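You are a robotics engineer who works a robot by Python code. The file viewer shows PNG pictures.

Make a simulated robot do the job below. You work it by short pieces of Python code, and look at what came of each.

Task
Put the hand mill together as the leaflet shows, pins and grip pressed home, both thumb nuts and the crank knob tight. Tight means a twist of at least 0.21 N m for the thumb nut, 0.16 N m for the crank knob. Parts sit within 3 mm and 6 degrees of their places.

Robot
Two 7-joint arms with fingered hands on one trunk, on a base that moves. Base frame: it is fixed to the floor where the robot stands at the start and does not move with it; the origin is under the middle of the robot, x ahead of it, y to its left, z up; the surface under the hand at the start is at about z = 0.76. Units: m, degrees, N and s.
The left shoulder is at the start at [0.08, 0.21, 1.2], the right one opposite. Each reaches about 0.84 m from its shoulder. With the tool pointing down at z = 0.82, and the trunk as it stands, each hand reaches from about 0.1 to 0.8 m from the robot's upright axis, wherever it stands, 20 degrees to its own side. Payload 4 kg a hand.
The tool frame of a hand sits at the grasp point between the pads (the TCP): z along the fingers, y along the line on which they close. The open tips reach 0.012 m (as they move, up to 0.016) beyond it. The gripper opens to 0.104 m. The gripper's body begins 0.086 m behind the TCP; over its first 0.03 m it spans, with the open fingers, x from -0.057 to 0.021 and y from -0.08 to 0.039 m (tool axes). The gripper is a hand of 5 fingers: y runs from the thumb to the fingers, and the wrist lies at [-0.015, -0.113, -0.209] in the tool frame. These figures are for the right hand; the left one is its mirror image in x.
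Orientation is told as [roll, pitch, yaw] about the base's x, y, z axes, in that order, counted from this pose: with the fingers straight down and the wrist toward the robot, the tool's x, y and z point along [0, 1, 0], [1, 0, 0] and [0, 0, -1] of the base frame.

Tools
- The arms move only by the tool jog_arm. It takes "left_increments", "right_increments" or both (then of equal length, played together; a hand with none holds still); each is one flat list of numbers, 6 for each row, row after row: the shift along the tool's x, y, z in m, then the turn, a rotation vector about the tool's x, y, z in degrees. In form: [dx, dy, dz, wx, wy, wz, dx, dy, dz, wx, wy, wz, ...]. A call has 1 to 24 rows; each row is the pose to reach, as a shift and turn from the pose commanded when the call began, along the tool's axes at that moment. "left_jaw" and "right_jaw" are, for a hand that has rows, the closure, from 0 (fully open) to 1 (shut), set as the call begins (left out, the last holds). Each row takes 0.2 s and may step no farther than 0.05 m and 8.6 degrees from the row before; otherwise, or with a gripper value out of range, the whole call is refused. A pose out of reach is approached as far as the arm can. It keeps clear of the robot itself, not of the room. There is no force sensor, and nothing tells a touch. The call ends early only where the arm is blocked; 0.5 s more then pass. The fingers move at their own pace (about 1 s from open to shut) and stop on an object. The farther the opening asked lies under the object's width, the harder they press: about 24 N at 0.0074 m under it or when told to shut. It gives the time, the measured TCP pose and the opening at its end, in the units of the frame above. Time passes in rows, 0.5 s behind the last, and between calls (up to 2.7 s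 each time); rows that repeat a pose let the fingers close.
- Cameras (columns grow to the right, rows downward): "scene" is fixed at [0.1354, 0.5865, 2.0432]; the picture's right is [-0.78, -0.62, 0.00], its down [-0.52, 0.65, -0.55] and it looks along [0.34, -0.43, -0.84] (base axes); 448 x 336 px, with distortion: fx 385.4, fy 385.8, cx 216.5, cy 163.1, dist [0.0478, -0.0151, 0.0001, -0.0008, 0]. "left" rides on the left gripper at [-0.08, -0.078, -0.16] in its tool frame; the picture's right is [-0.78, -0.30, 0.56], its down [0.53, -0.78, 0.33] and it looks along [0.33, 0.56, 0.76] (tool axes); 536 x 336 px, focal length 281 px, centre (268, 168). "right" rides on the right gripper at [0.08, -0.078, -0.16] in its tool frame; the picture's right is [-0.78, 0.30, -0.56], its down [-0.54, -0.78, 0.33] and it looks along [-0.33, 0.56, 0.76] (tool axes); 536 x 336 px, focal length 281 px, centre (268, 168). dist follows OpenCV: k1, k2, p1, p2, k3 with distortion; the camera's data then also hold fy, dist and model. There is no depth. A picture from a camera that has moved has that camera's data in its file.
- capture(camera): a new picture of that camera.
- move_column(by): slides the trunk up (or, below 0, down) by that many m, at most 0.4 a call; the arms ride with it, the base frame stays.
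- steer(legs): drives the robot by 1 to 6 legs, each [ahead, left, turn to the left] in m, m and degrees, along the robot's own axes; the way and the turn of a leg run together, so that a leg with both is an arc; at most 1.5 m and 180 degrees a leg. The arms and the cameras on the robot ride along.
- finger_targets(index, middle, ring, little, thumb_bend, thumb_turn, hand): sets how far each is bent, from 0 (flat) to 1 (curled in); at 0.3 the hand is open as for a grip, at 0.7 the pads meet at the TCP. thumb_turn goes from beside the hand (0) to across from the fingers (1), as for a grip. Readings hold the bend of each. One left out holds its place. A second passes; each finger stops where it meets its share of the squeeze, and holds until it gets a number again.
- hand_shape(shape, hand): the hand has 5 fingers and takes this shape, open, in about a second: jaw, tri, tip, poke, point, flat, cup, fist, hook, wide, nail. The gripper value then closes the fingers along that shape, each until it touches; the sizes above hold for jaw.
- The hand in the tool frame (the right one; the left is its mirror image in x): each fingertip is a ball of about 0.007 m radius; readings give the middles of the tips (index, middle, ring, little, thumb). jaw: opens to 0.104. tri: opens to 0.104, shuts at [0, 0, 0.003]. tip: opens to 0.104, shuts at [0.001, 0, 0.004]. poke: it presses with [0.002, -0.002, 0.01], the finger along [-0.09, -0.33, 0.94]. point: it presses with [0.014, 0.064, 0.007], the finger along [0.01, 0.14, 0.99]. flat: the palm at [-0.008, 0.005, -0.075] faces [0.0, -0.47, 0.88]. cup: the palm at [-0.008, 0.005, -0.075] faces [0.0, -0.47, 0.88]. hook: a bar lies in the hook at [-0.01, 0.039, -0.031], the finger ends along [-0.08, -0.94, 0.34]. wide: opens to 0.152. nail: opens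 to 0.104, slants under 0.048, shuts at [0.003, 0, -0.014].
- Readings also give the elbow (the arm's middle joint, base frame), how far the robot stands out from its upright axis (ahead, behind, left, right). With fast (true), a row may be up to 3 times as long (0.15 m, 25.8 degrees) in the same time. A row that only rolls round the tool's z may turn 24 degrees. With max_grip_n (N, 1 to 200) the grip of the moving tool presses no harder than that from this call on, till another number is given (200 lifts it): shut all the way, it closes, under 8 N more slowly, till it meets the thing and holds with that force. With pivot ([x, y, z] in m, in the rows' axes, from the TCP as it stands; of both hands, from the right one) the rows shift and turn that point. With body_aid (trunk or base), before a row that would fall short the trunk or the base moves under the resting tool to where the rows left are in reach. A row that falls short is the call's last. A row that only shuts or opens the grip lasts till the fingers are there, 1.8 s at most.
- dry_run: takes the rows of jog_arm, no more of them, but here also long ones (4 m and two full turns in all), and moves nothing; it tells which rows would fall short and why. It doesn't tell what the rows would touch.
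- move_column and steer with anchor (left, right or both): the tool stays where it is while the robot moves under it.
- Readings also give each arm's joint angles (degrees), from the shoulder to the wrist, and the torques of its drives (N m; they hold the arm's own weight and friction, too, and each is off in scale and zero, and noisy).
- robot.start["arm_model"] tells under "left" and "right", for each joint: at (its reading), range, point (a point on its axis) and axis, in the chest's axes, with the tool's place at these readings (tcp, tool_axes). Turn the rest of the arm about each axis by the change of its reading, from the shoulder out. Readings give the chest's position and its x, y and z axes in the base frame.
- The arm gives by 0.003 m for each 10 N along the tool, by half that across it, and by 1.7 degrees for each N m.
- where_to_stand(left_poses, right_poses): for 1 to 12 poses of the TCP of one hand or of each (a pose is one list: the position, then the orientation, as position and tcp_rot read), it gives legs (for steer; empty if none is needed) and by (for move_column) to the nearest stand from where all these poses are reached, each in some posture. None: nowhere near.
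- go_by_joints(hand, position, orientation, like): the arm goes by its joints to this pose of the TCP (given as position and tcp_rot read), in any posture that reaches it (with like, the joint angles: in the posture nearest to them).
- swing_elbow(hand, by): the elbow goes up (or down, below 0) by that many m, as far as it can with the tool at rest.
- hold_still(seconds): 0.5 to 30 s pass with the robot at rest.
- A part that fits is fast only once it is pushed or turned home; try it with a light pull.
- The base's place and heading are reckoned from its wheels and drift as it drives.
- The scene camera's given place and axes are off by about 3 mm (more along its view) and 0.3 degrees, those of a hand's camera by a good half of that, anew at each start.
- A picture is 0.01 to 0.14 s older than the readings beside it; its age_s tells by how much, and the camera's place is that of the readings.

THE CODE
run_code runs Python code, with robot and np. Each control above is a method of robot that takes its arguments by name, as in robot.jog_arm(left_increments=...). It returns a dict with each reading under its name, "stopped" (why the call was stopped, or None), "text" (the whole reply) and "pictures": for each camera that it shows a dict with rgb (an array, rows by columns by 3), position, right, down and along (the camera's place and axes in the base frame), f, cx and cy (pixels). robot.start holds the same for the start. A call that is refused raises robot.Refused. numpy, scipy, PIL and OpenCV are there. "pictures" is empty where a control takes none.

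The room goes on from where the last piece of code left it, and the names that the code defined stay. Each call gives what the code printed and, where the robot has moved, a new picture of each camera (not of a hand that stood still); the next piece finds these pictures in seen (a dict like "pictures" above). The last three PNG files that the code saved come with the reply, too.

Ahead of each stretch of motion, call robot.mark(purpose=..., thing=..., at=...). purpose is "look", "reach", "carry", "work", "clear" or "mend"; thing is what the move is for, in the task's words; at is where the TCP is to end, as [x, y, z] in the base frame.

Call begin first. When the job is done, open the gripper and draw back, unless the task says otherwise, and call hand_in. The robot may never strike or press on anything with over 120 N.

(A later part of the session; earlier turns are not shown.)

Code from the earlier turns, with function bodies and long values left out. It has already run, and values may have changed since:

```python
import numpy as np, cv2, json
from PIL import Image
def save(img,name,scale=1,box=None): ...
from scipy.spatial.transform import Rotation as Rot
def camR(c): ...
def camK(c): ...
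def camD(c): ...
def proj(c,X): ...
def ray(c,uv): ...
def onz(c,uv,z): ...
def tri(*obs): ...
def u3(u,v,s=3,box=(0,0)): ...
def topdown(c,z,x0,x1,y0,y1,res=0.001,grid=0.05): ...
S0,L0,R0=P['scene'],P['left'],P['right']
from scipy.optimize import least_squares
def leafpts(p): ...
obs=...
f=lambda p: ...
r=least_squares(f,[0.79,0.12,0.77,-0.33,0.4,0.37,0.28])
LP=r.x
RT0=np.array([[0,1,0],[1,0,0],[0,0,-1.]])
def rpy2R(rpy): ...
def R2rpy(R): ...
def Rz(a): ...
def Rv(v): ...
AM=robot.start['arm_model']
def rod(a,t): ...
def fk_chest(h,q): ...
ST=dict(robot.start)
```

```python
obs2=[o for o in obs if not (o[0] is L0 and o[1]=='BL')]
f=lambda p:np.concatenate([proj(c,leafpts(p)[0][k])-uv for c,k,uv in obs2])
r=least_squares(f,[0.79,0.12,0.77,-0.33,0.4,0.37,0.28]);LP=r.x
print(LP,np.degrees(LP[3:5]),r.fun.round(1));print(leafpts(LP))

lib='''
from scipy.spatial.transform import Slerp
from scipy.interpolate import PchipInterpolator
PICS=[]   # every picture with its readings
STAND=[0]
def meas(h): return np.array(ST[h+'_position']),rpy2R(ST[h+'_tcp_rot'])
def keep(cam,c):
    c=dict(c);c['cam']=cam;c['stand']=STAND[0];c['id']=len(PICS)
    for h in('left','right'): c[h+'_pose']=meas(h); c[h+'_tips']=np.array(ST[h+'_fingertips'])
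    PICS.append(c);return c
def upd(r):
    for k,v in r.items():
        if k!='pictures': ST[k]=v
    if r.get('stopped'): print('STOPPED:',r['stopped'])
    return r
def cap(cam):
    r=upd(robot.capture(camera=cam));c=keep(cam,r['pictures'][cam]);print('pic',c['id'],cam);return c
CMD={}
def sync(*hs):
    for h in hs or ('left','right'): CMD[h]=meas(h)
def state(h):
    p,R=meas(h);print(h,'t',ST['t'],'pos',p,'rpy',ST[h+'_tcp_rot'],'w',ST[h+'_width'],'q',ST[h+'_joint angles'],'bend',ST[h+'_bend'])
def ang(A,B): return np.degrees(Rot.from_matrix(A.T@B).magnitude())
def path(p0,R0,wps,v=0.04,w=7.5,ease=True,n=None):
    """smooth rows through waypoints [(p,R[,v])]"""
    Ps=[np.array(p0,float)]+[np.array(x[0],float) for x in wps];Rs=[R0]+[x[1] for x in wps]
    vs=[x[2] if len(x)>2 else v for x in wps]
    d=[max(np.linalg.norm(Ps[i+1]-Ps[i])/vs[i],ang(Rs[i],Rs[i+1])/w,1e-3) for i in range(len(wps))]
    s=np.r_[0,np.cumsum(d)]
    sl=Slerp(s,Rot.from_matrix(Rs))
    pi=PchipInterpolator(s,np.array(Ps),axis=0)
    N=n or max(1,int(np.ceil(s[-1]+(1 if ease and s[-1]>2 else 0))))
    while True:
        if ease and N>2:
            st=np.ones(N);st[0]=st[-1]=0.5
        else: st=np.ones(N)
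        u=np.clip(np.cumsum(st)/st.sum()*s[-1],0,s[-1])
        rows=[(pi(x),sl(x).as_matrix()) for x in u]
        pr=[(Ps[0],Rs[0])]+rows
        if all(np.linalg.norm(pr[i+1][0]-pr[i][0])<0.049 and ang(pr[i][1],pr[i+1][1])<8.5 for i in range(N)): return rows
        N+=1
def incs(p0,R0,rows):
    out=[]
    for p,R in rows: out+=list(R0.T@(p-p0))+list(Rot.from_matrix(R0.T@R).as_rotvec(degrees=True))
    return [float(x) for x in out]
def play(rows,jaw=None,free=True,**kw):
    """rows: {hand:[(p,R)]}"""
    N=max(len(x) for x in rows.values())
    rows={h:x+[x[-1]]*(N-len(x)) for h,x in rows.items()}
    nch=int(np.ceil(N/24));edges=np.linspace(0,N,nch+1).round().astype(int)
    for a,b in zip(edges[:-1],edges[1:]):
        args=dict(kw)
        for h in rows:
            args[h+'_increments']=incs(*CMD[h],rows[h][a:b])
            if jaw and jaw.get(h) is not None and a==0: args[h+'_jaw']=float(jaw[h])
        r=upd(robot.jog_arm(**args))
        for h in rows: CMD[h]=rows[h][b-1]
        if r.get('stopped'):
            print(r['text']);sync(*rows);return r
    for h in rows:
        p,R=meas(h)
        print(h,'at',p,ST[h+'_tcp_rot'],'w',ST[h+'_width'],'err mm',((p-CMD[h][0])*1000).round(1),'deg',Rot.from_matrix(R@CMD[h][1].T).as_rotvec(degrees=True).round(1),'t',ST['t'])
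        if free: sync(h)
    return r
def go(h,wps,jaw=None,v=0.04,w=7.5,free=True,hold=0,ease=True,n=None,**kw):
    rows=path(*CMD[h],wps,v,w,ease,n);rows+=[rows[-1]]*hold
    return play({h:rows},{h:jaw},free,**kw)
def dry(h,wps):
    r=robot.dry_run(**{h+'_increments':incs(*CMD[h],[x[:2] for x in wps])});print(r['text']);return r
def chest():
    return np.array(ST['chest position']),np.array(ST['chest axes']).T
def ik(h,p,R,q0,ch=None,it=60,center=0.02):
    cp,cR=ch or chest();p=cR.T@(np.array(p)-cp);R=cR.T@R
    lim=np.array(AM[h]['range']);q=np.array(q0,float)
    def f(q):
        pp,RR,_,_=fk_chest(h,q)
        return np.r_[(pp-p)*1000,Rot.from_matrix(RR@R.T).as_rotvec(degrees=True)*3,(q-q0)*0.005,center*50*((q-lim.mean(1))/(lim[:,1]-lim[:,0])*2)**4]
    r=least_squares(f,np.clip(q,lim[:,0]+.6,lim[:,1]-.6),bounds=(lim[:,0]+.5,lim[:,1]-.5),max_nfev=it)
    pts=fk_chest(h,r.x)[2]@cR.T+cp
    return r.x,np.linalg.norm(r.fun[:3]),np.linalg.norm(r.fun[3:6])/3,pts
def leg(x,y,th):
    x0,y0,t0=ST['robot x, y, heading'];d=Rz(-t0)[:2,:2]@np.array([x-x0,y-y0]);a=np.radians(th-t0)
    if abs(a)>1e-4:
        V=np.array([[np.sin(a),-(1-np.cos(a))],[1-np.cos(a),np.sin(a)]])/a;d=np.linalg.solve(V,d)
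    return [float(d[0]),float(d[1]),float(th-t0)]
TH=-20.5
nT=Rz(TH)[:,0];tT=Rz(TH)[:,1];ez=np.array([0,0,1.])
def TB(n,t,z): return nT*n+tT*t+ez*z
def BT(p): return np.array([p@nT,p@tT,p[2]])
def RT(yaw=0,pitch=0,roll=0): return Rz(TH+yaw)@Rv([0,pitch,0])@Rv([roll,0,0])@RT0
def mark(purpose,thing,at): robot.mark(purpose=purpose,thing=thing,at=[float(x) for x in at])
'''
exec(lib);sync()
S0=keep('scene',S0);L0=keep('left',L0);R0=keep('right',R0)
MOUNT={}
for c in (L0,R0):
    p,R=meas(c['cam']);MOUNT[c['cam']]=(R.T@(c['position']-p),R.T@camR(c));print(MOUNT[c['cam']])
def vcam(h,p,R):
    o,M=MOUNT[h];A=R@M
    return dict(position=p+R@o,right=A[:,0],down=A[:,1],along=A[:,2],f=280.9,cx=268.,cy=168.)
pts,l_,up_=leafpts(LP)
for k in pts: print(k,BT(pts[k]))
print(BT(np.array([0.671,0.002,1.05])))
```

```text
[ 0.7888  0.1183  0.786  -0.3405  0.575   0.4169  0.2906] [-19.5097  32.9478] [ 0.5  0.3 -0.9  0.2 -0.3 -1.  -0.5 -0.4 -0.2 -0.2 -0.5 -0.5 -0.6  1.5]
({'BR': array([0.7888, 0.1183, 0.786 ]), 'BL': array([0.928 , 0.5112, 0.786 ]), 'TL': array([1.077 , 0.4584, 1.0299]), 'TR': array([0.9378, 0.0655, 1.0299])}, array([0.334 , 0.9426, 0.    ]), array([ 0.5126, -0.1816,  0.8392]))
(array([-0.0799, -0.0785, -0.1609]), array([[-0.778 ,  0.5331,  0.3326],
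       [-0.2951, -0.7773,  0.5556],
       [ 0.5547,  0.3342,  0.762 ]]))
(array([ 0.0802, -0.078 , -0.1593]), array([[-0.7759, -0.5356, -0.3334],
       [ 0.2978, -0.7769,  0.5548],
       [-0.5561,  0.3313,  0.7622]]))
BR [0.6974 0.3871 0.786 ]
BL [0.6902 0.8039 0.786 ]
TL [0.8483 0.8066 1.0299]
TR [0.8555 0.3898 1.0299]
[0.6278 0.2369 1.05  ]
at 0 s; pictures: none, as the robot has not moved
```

```python
maskL=np.zeros((336,536),np.uint8)
cv2.fillPoly(maskL,[np.array([(0,225),(20,228),(165,118),(200,118),(265,150),(250,170),(215,178),(200,192),(250,220),(270,265),(300,278),(320,320),(305,324),(270,310),(180,265),(145,336),(0,336)])],1)
maskL=cv2.dilate(maskL,np.ones((9,9),np.uint8))
nl=np.cross(l_,up_); nl*=np.sign(nl[2]); print(nl)
def LPt(a,b): return pts['TL']-l_*a*LP[5]-up_*b*LP[6]
rng=np.random.default_rng(0)
hand_pts=np.array([[0,0.066,0.012],[0.03,0.066,0.01],[0.05,0.065,-0.012],[0,-0.066,0.012],[0,0.074,-0.04]])
def score(x,a0,a1):
    p=TB(*x[:3]);R=RT(x[3],x[4],x[5]);c=vcam('left',p,R)
    G=np.array([LPt(a,b) for a in np.linspace(a0,a1,5) for b in np.linspace(0.13,0.97,6)])
    uv=proj(c,G)
    ok=(uv[:,0]>3)&(uv[:,0]<532)&(uv[:,1]>3)&(uv[:,1]<332)
    ii=np.clip(uv.round().astype(int),[0,0],[535,335]);ok&=maskL[ii[:,1],ii[:,0]]==0
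    J1=proj(c,G+l_*0.001)-uv;J2=proj(c,G+up_*0.001)-uv
    res=np.minimum(np.linalg.norm(J1,axis=1),np.linalg.norm(J2,axis=1))
    cl=((hand_pts@R.T+p-pts['BR'])@nl).min()
    return (ok*np.minimum(res,1.6)).mean()-20*max(0,0.05-cl)-0.002*abs(x[5])-0.001*abs(x[3])-20*max(0,0.95-x[2]),ok.mean(),res.mean(),res.min(),cl
LOOK=[]
for a0,a1 in((0.02,0.5),(0.5,0.98)):
    best=None
    for trial in range(6):
        x=np.array([0.66,0.8-0.417*(a0+a1)/2+0.05,0.98,0,-35,0]);s=score(x,a0,a1)
        for i in range(1500):
            y=x+rng.normal(size=6)*np.array([.02,.02,.02,8,6,4])*rng.choice([1,.3,.1]);t=score(y,a0,a1)
            if t[0]>s[0]:x,s=y,t
        if best is None or s[0]>best[1][0]:best=(x,s)
    print(best);LOOK.append(best[0])
chA=(TB(0.01,0.23,1.2)+Rz(TH)@np.array([0.002,0,0]),Rz(TH))
for x in LOOK: print(ik('left',TB(*x[:3]),RT(*x[3:]),ST['left_joint angles'],chA)[:3])
```

```text
[-0.791   0.2803  0.5439]
(array([  0.6944,   0.7394,   0.9807,  14.4087, -26.8681,   0.8254]), (np.float64(0.980594964425932), np.float64(0.9333333333333333), np.float64(1.094382270609384), np.float64(0.7557354174950087), np.float64(0.061336747553169584)))
(array([  0.6895,   0.5875,   0.9503,   3.8843, -27.373 ,  -4.645 ]), (np.float64(0.9845516431601424), np.float64(0.9), np.float64(1.1301673365213167), np.float64(0.922587539405843), np.float64(0.050082025566589604)))
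(array([ 50.4261,  54.3543, -36.7474,  60.9346,  33.3814, -42.9685,
        -3.9402]), np.float64(0.011316869158970214), np.float64(0.0013418705896505693))
(array([ 52.5918,  47.5422, -52.7283,  74.9051,  37.6701, -40.4525,
         4.291 ]), np.float64(0.0005010623317039863), np.float64(0.0003663421920658489))
at 0 s; pictures: none, as the robot has not moved
```

```python
A_xy=TB(0.01,0.22,0)
mark('reach','hand mill',TB(0.01,0.22,0)+Rz(TH)@np.array([0.548,-0.13,1.197]))
r=upd(robot.steer(legs=[leg(A_xy[0],A_xy[1],TH)]));STAND[0]=1
print(r['text']);sync()
S1=cap('scene');L1=cap('left');R1=cap('right')
save(S1['rgb'],'s.png',3);save(L1['rgb'],'l.png',3);save(R1['rgb'],'r.png',3)
```

```text
t: 2.3
left_position: [0.6012, 0.2981, 1.1999]
left_tcp_rot: [-0.2, 0.2, -19.9]
left_width: 0.1036
left_shape: jaw
left_bend: [0.3, 0.3, 0.3, 0.3, 0.3, 0.97]
left_fingertips: [[-0.0064, 0.058, 0.0027], [0.0113, 0.0585, 0.0033], [0.0287, 0.0598, -0.0006], [0.043, 0.0567, -0.0196], [0.0006, -0.0586, 0.0024]]
left_joint angles: [52.1, 89.2, -36.9, 103.7, 71.5, -115.4, 36.5]
left_joint torques: [-0.66, 13.28, 3.02, -1.55, -0.4, 0.56, 0.08]
left_elbow: [0.4809, 0.5409, 1.1765]
right_position: [0.5567, -0.1038, 1.1968]
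right_tcp_rot: [-0.1, 0.1, -20.0]
right_width: 0.1033
right_shape: jaw
right_bend: [0.3, 0.3, 0.3, 0.3, 0.3, 0.97]
right_fingertips: [[0.0063, 0.0578, 0.0028], [-0.0104, 0.0588, 0.0043], [-0.0284, 0.0588, 0.0001], [-0.0425, 0.0572, -0.0202], [0.0003, -0.0589, 0.0017]]
right_joint angles: [18.9, 88.2, -39.2, 85.4, 45.6, -115.6, 38.5]
right_joint torques: [0.63, 15.51, 3.7, 0.77, -0.32, 0.58, 0.05]
right_elbow: [0.3122, -0.2193, 1.1748]
trunk travel left (down, up): [-0.575, 0.265]
robot x, y, heading: [0.0808, 0.2071, -20.2]
stands out: [0.625, 0.27, 0.532, 0.392]
chest position: [0.0887, 0.2026, 1.2004]
chest axes: [[0.9393, -0.3431, -0.0029], [0.3431, 0.9393, -0.0007], [0.003, -0.0003, 1.0]]
pic 3 scene
pic 4 left
pic 5 right
at 2 s; pictures: scene, right, left, s.png, l.png, r.png
```

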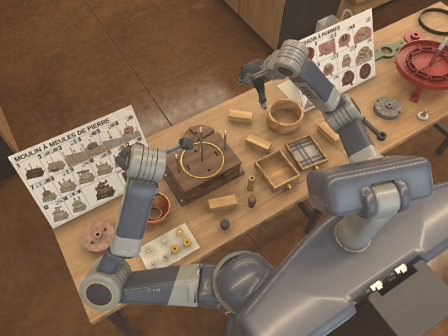

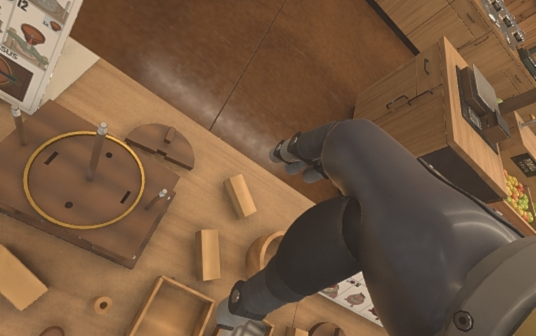

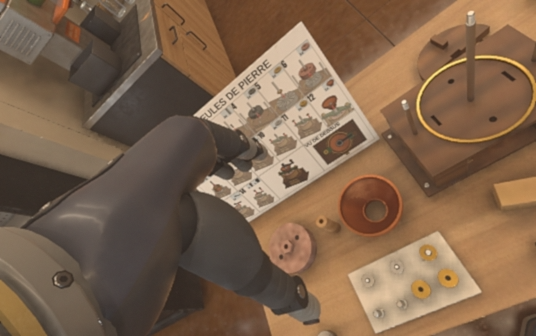

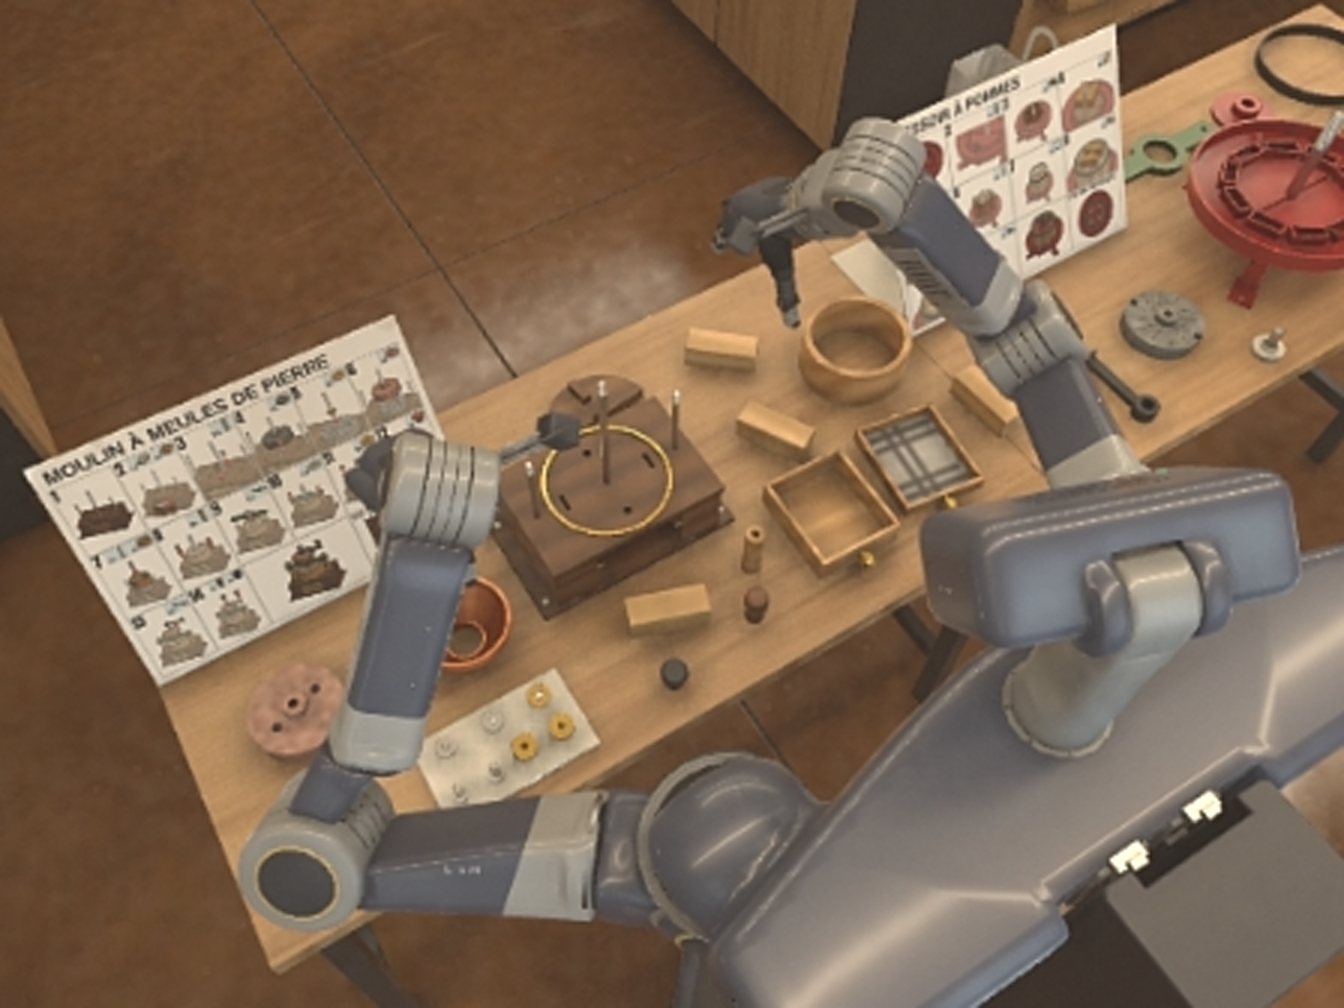

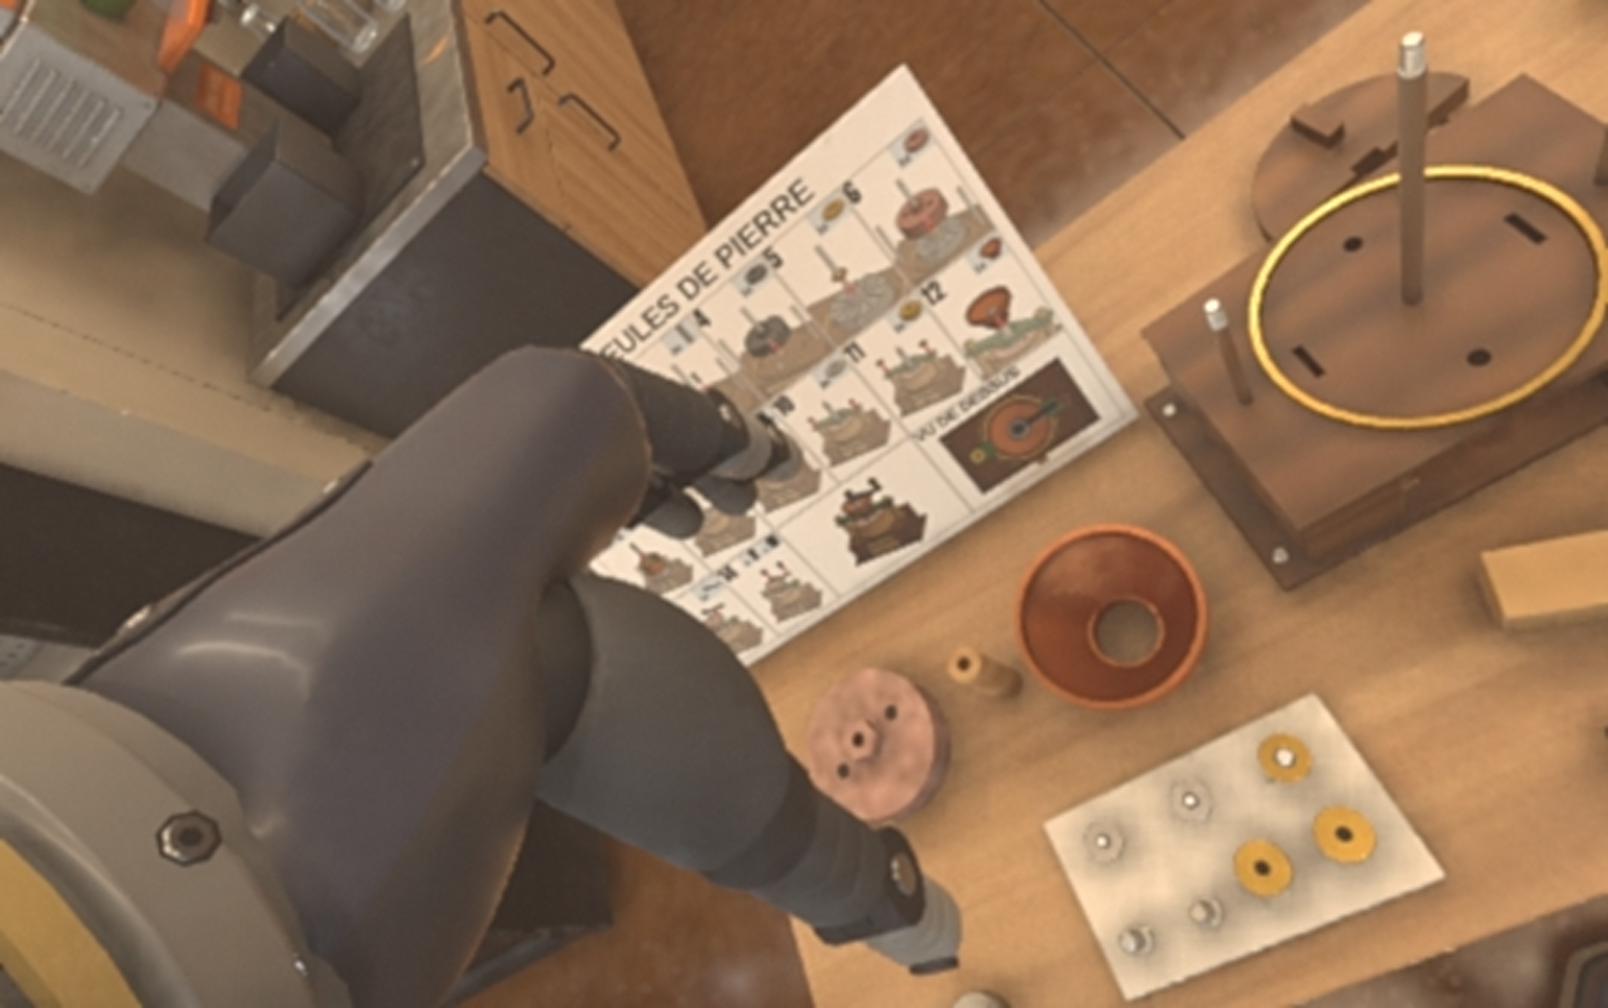

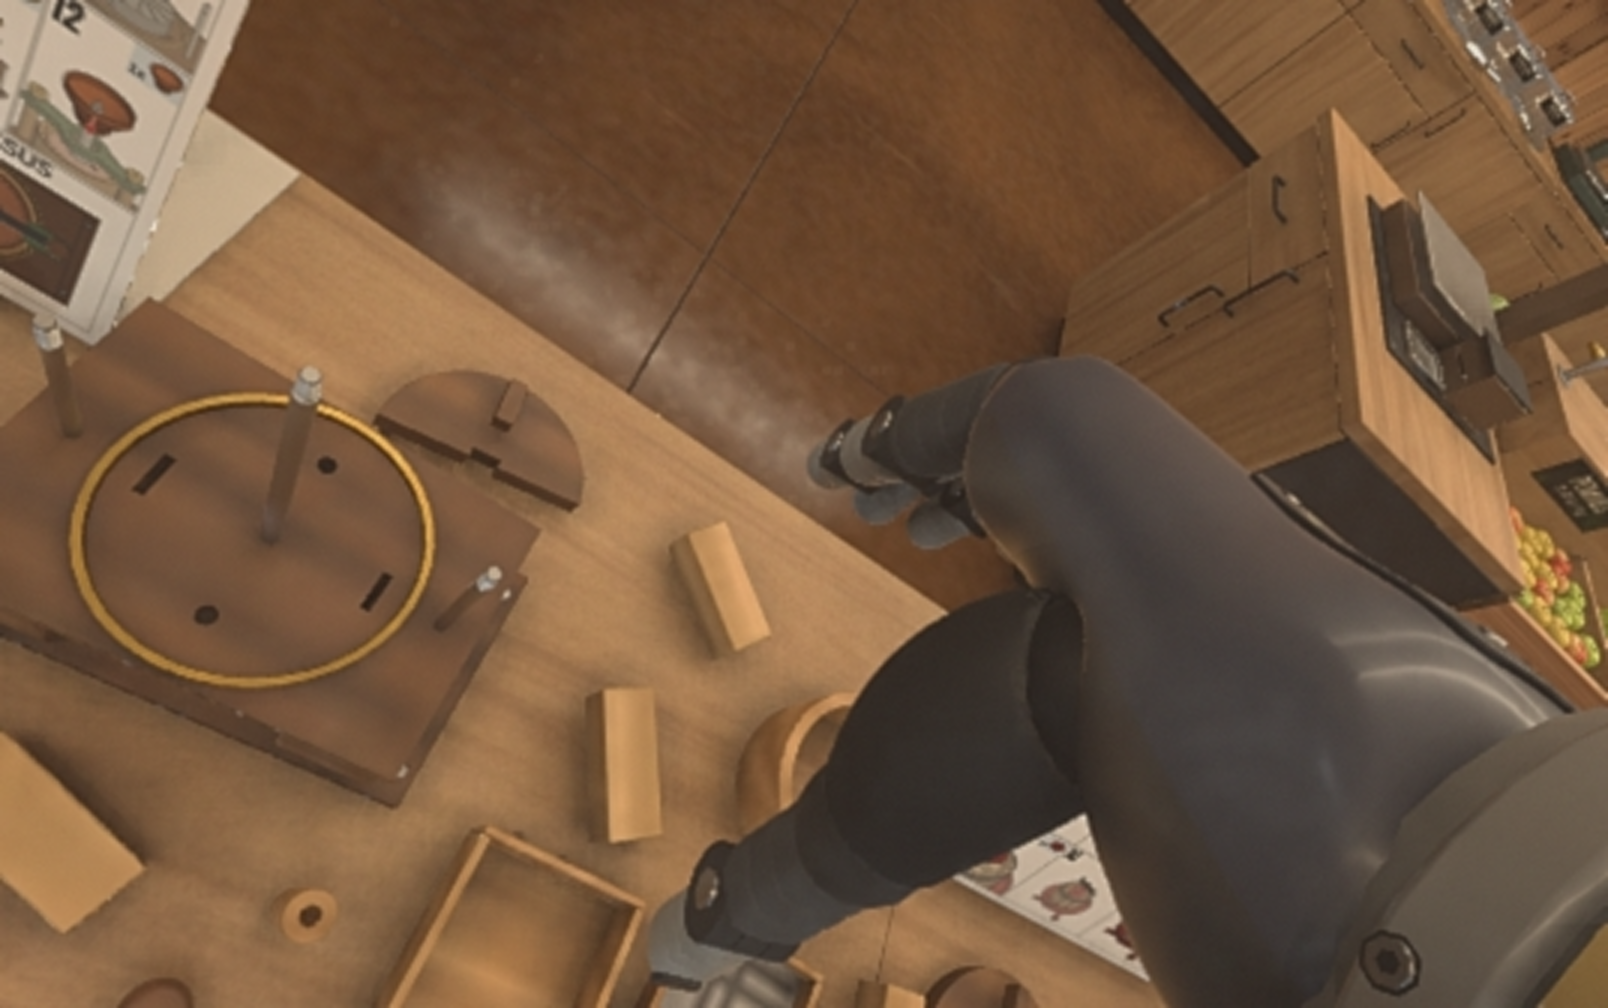

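```python
def rect_leaf(c,a0=0,a1=1,res=0.0003):
    aa=np.arange(a0*LP[5],a1*LP[5],res);bb=np.arange(0.025,LP[6],res)
    A,B=np.meshgrid(aa,bb)
    X=pts['TL']-l_*A[...,None]-up_*B[...,None]
    uv=proj(c,X).astype(np.float32)
    return cv2.remap(c['rgb'],uv[...,0],uv[...,1],cv2.INTER_LANCZOS4)
x=LOOK[0];p=TB(*x[:3]);R=RT(*x[3:])
mark('look','leaflet',p)
go('left',[(TB(0.58,0.64,1.08),RT(8,-15,0)),(p,R)])
La=cap('left')
x=LOOK[1];p=TB(*x[:3]);R=RT(*x[3:])
mark('look','leaflet',p)
go('left',[(p,R)])
Lb=cap('left');state('left')
Image.fromarray(rect_leaf(La,0,0.6,0.0002)).save('a.png');Image.fromarray(rect_leaf(Lb,0.4,1,0.0002)).save('b.png')
```

```text
left at [0.9082 0.4469 0.9812] [1.1, -27.0, -6.3] w 0.1036 err mm [-1.1 -2.5  0.5] deg [ 0.2 -0.2 -0.1] t 5.9
pic 6 left
left at [0.8547 0.3091 0.9512] [-5.0, -27.3, -16.4] w 0.1036 err mm [3.1 0.3 0.9] deg [-0.3  0.2  0.1] t 7.9
pic 7 left
left t 7.9 pos [0.8547 0.3091 0.9512] rpy [-5.0, -27.3, -16.4] w 0.1036 q [55.8, 52.7, -60.7, 73.5, 42.0, -36.9, 8.3] bend [0.3, 0.3, 0.3, 0.3, 0.3, 0.97]
at 8 s; pictures: scene, left, a.png, b.png
```

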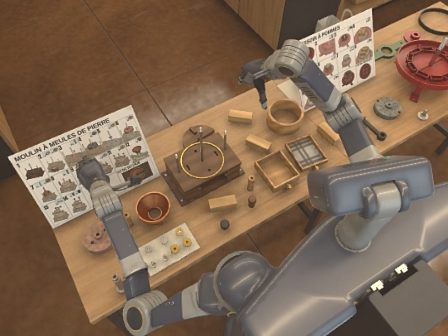

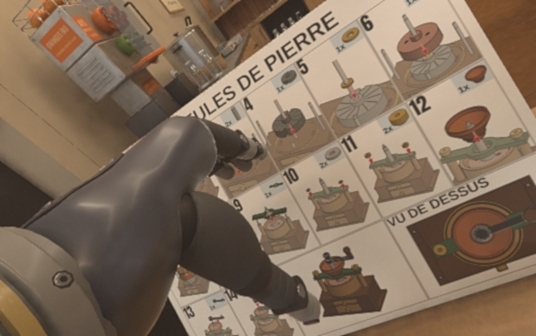

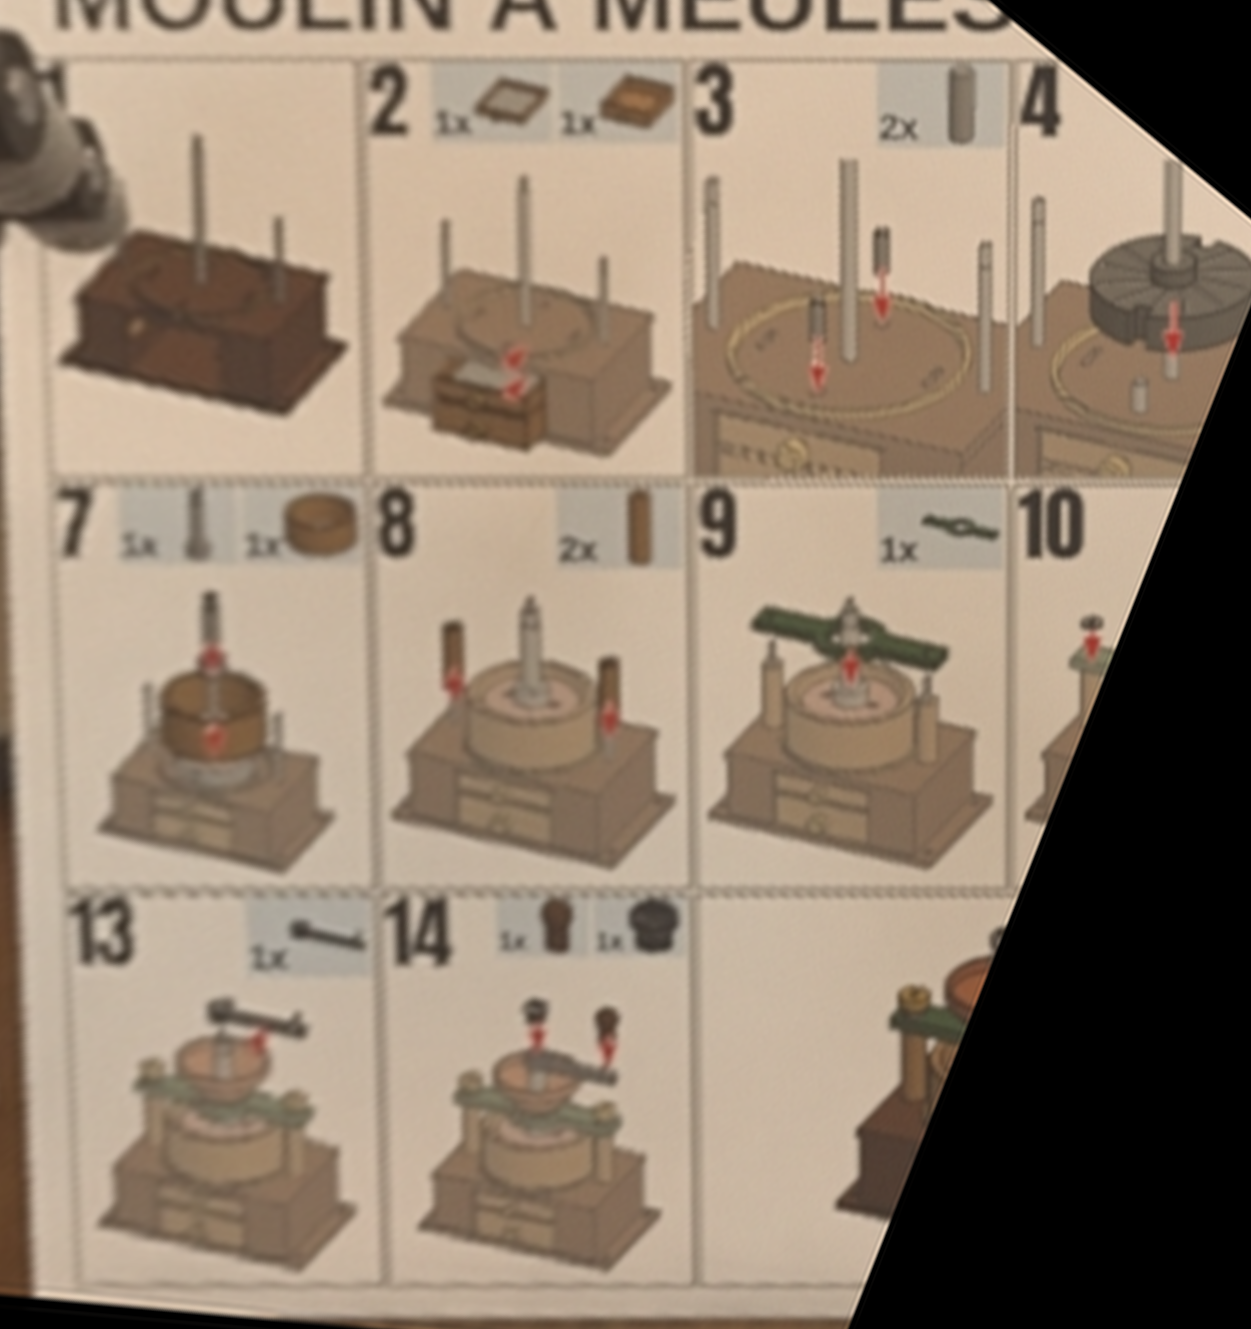

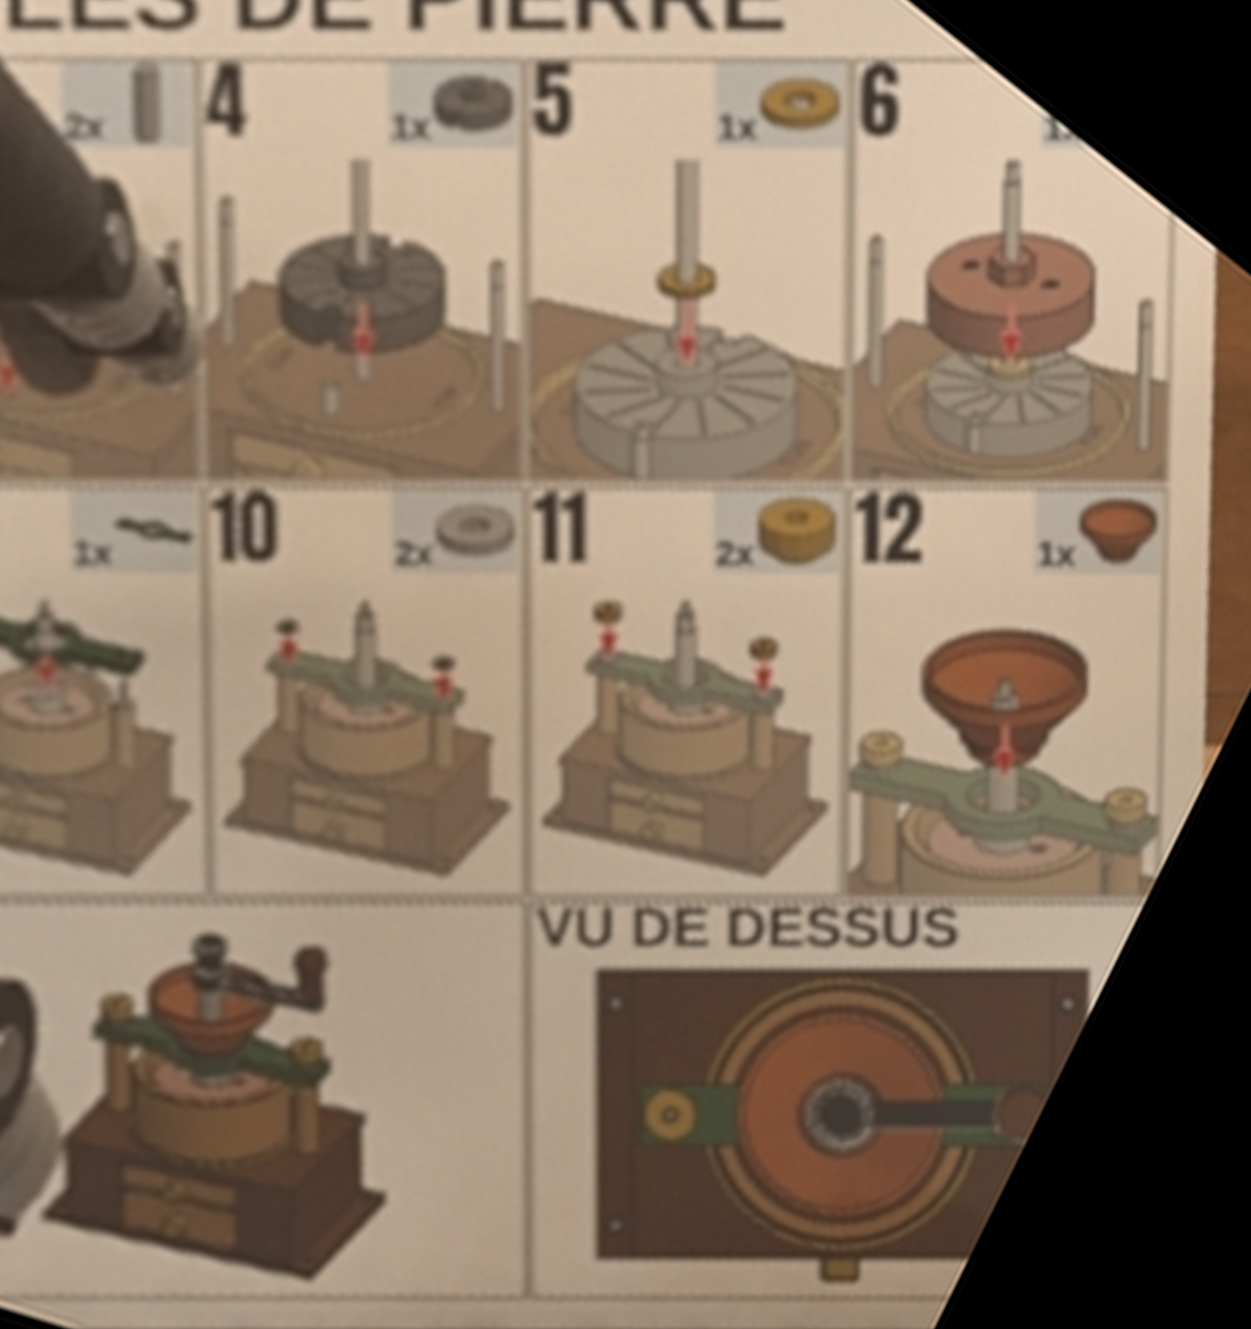

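```python
Lc=cap('left');state('left');print(TB(*LOOK[1][:3]))
def rect2(c,a0,a1,b0,b1,res=0.0001):
    A,B=np.meshgrid(np.arange(a0,a1,res),np.arange(b0,b1,res))
    uv=proj(c,pts['TL']-l_*A[...,None]-up_*B[...,None]).astype(np.float32)
    return cv2.remap(c['rgb'],uv[...,0],uv[...,1],cv2.INTER_LANCZOS4)
def sharp(im,s=6,a=1.2):
    g=cv2.GaussianBlur(im.astype(np.float32),(0,0),s);return np.clip(im+a*(im-g),0,255).astype(np.uint8)
Image.fromarray(sharp(rect2(La,0.01,0.14,0.035,0.205))).save('a.png')
Image.fromarray(sharp(rect2(La,0.01,0.14,0.2,0.285))).save('b.png')
Image.fromarray(sharp(rect2(Lc,0.2,0.40,0.035,0.125))).save('c.png')
```

```text
pic 8 left
left t 7.9 pos [0.8547 0.3091 0.9512] rpy [-5.0, -27.3, -16.4] w 0.1036 q [55.8, 52.7, -60.7, 73.5, 42.0, -36.9, 8.3] bend [0.3, 0.3, 0.3, 0.3, 0.3, 0.97]
[0.8516 0.3088 0.9503]
at 8 s; pictures: a.png, b.png, c.png
```

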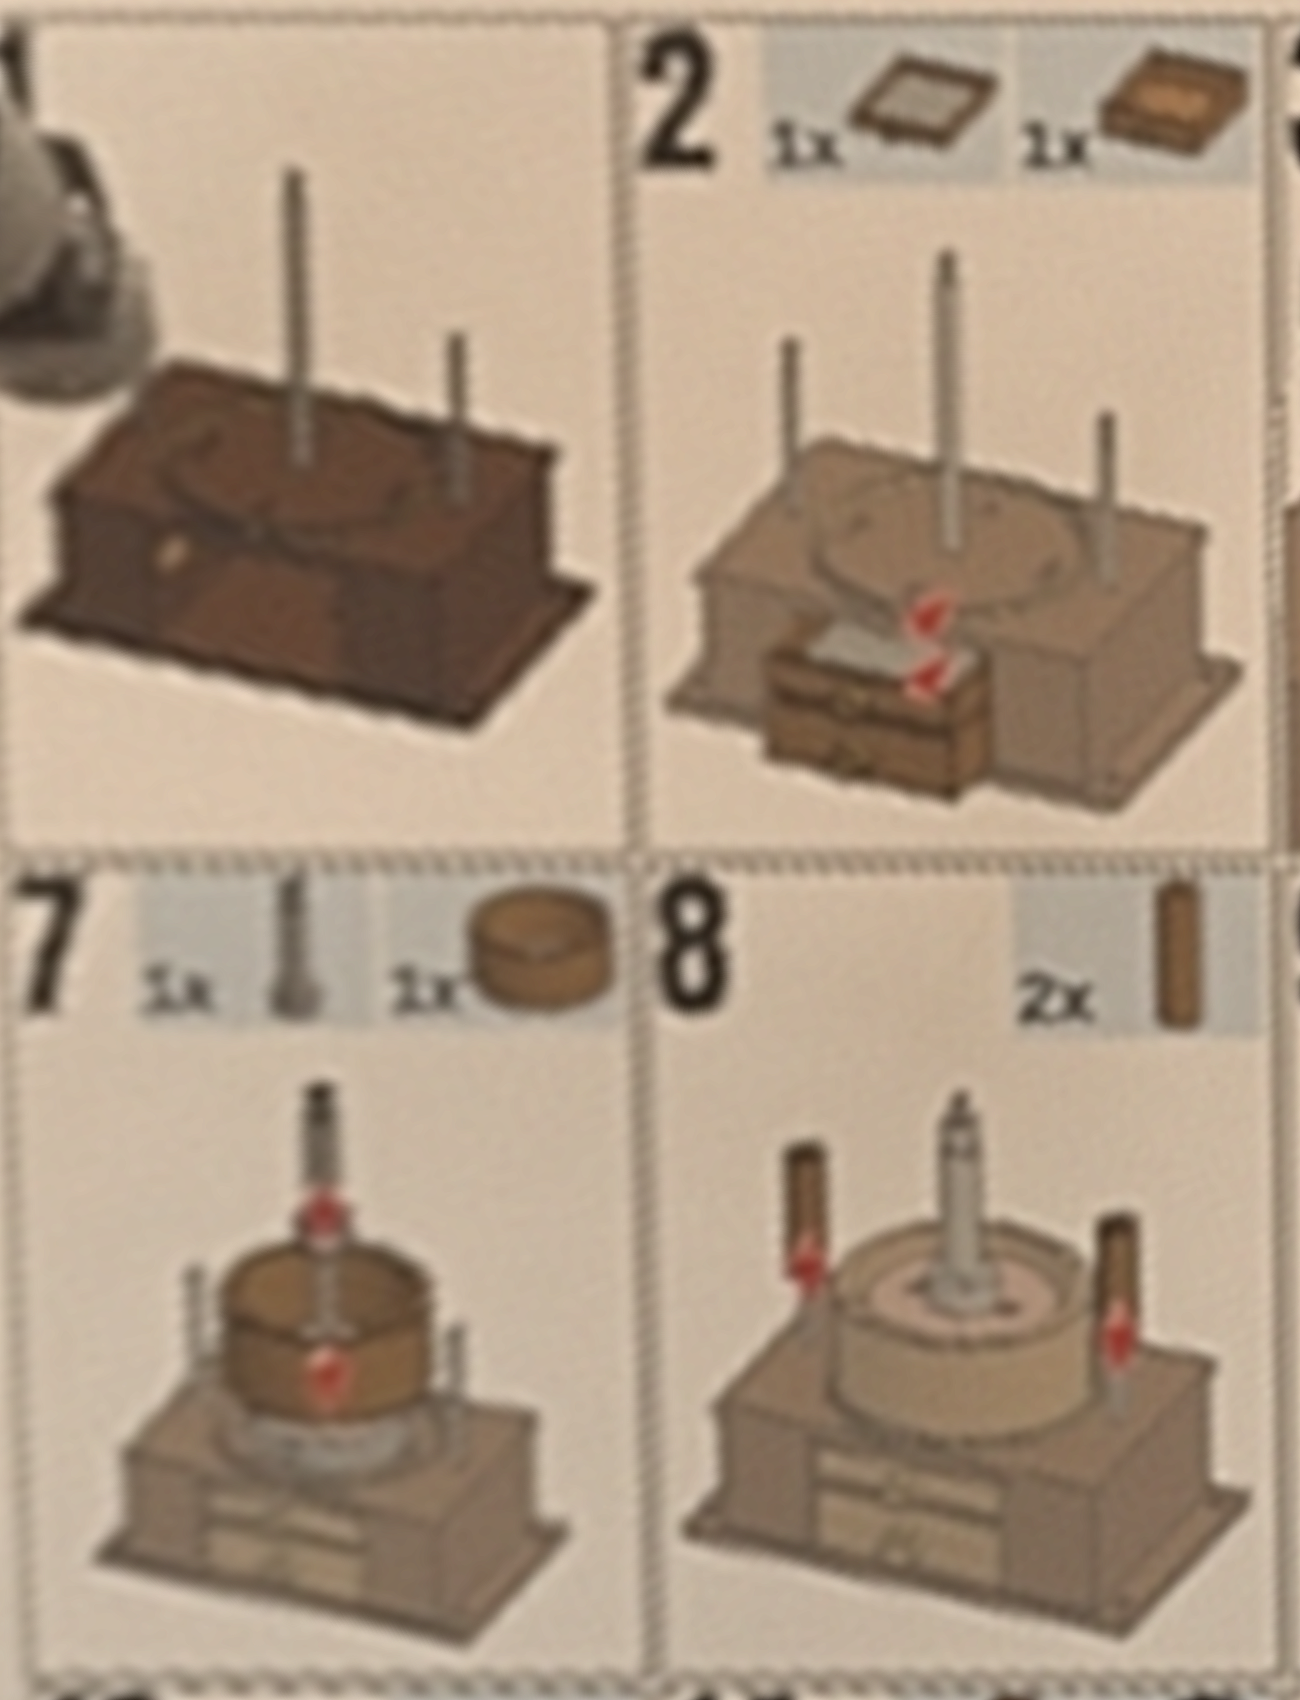

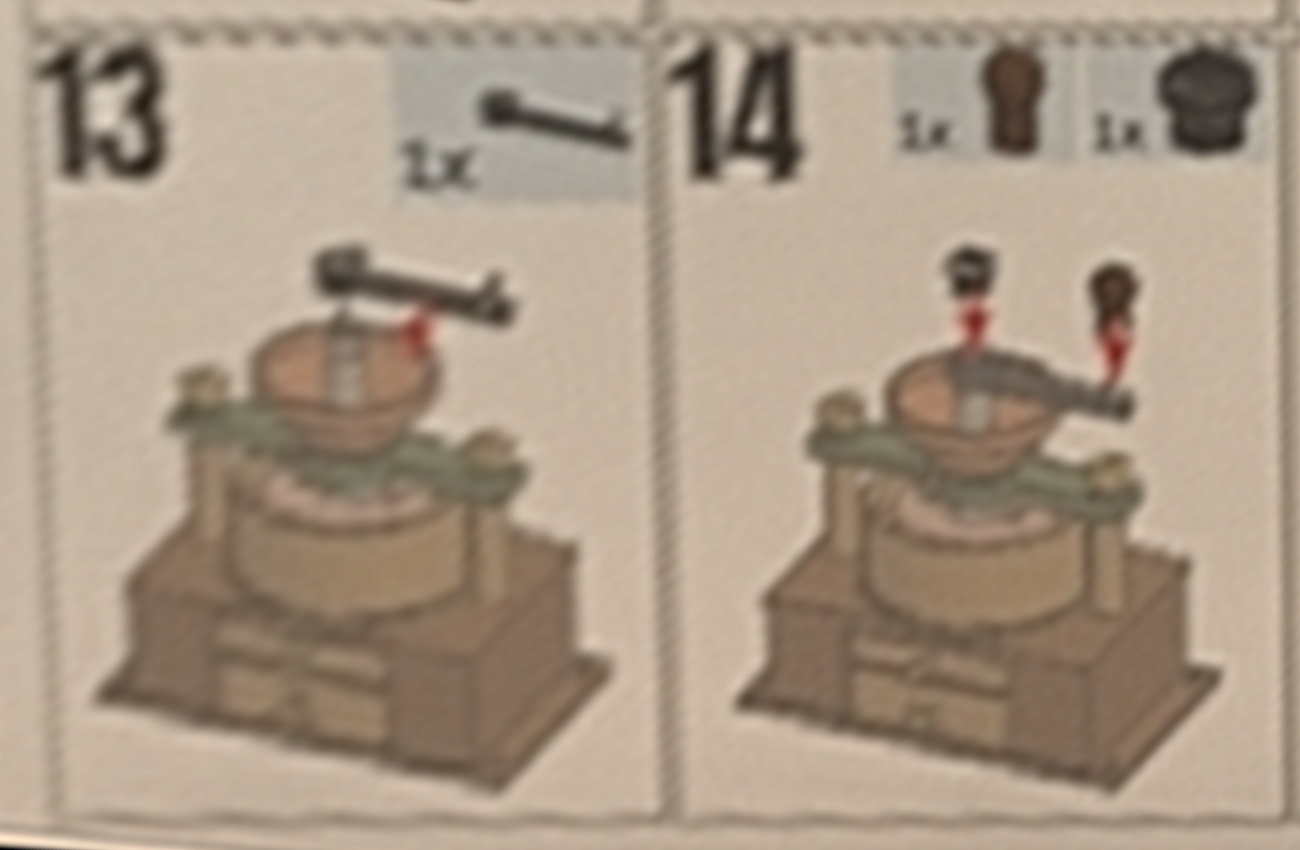

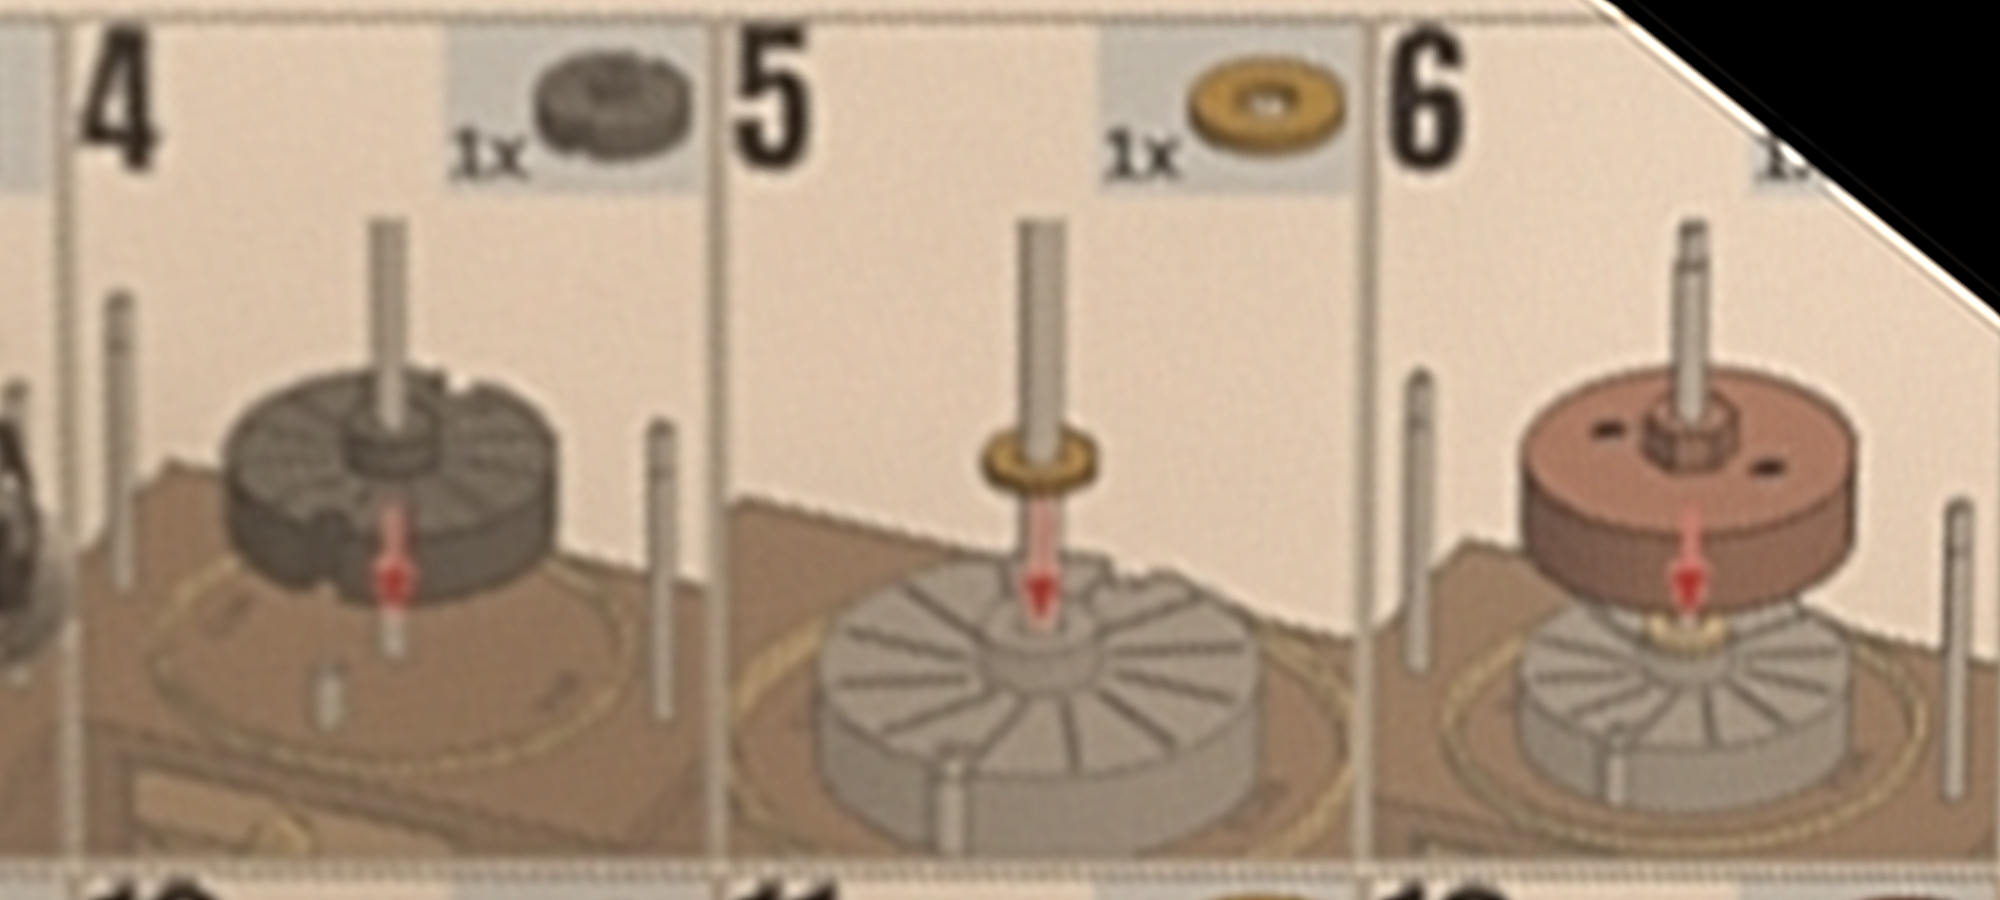

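```python
def tdT(c,z,n0,n1,t0,t1,res=0.0005,grid=0.02,lab=True):
    ns=n1-np.arange(int(round((n1-n0)/res)))*res; ts=t1-np.arange(int(round((t1-t0)/res)))*res
    N,T=np.meshgrid(ns,ts,indexing='ij')
    X=N[...,None]*nT+T[...,None]*tT+z*ez
    uv=proj(c,X).astype(np.float32)
    im=cv2.remap(c['rgb'],uv[...,0],uv[...,1],cv2.INTER_CUBIC)
    if grid:
        for x in np.arange(np.ceil(n0/grid-1e-6)*grid,n1,grid):
            r=int(round((n1-x)/res)); cv2.putText(im,'%.3f'%x if grid<0.01 else '%.2f'%x,(2,r+4),0,0.38,(0,255,255),1)
            for y in np.arange(np.ceil(t0/grid-1e-6)*grid,t1,grid):
                q=int(round((t1-y)/res)); cv2.drawMarker(im,(q,r),(0,255,255),cv2.MARKER_CROSS,3,1)
        for y in np.arange(np.ceil(t0/grid-1e-6)*grid,t1,grid):
            q=int(round((t1-y)/res)); cv2.putText(im,'%.3f'%y if grid<0.01 else '%.2f'%y,(q-14,10),0,0.38,(0,255,255),1)
    return im
def crop(c,box,s=8,step=10,over=None,gain=1.0,gamma=1.0):
    u0,v0,u1,v1=[int(round(b)) for b in box]
    M=np.array([[s,0,-(u0-0.5)*s-0.5],[0,s,-(v0-0.5)*s-0.5]],float)
    src=c['rgb']
    if gain!=1 or gamma!=1: src=np.clip(255*(src/255.)**gamma*gain,0,255).astype(np.uint8)
    im=cv2.warpAffine(src,M,(int((u1-u0)*s),int((v1-v0)*s)),flags=cv2.INTER_CUBIC)
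    T=lambda uv:(np.asarray(uv)@M[:,:2].T+M[:,2])
    if step:
        for u in range(int(np.ceil(u0/step))*step,u1,step):
            x=int(T([u,0])[0]);cv2.line(im,(x,0),(x,6),(0,255,255),1);cv2.putText(im,str(u),(x-10,18),0,0.38,(0,255,255),1)
        for v in range(int(np.ceil(v0/step))*step,v1,step):
            y=int(T([0,v])[1]);cv2.line(im,(0,y),(6,y),(0,255,255),1);cv2.putText(im,str(v),(8,y+4),0,0.38,(0,255,255),1)
    for o in over or []:
        col=(0,255,0)
        if isinstance(o,tuple): o,col=o
        o=np.asarray(o,float);uv=T(proj(c,o.reshape(-1,3)))
        if len(uv)==1: cv2.drawMarker(im,tuple(uv[0].round().astype(int)),col,cv2.MARKER_CROSS,9,1)
        else: cv2.polylines(im,[(uv*16).round().astype(np.int32)],False,col,1,cv2.LINE_AA,4)
    return im
def hcat(*ims):
    H=max(i.shape[0] for i in ims);return np.hstack([np.pad(i,((0,H-i.shape[0]),(0,4),(0,0))) for i in ims])
def vcat(*ims):
    W=max(i.shape[1] for i in ims);return np.vstack([np.pad(i,((0,4),(0,W-i.shape[1]),(0,0))) for i in ims])
def show(im,name='a.png'): Image.fromarray(im).save(name)
def circ(cen,r,R=None,n=48,a0=0,a1=360):
    a=np.radians(np.linspace(a0,a1,n+1));X=np.stack([np.cos(a),np.sin(a),0*a],-1)*r
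    return (X if R is None else X@R.T)+cen
show(crop(S1,(155,115,345,245),8),'a.png')
show(crop(L0,(370,0,536,240),6,gamma=0.8),'b.png')
show(crop(R0,(0,60,230,336),5,gamma=0.8),'c.png')
```

```text
at 8 s; pictures: a.png, b.png, c.png
```

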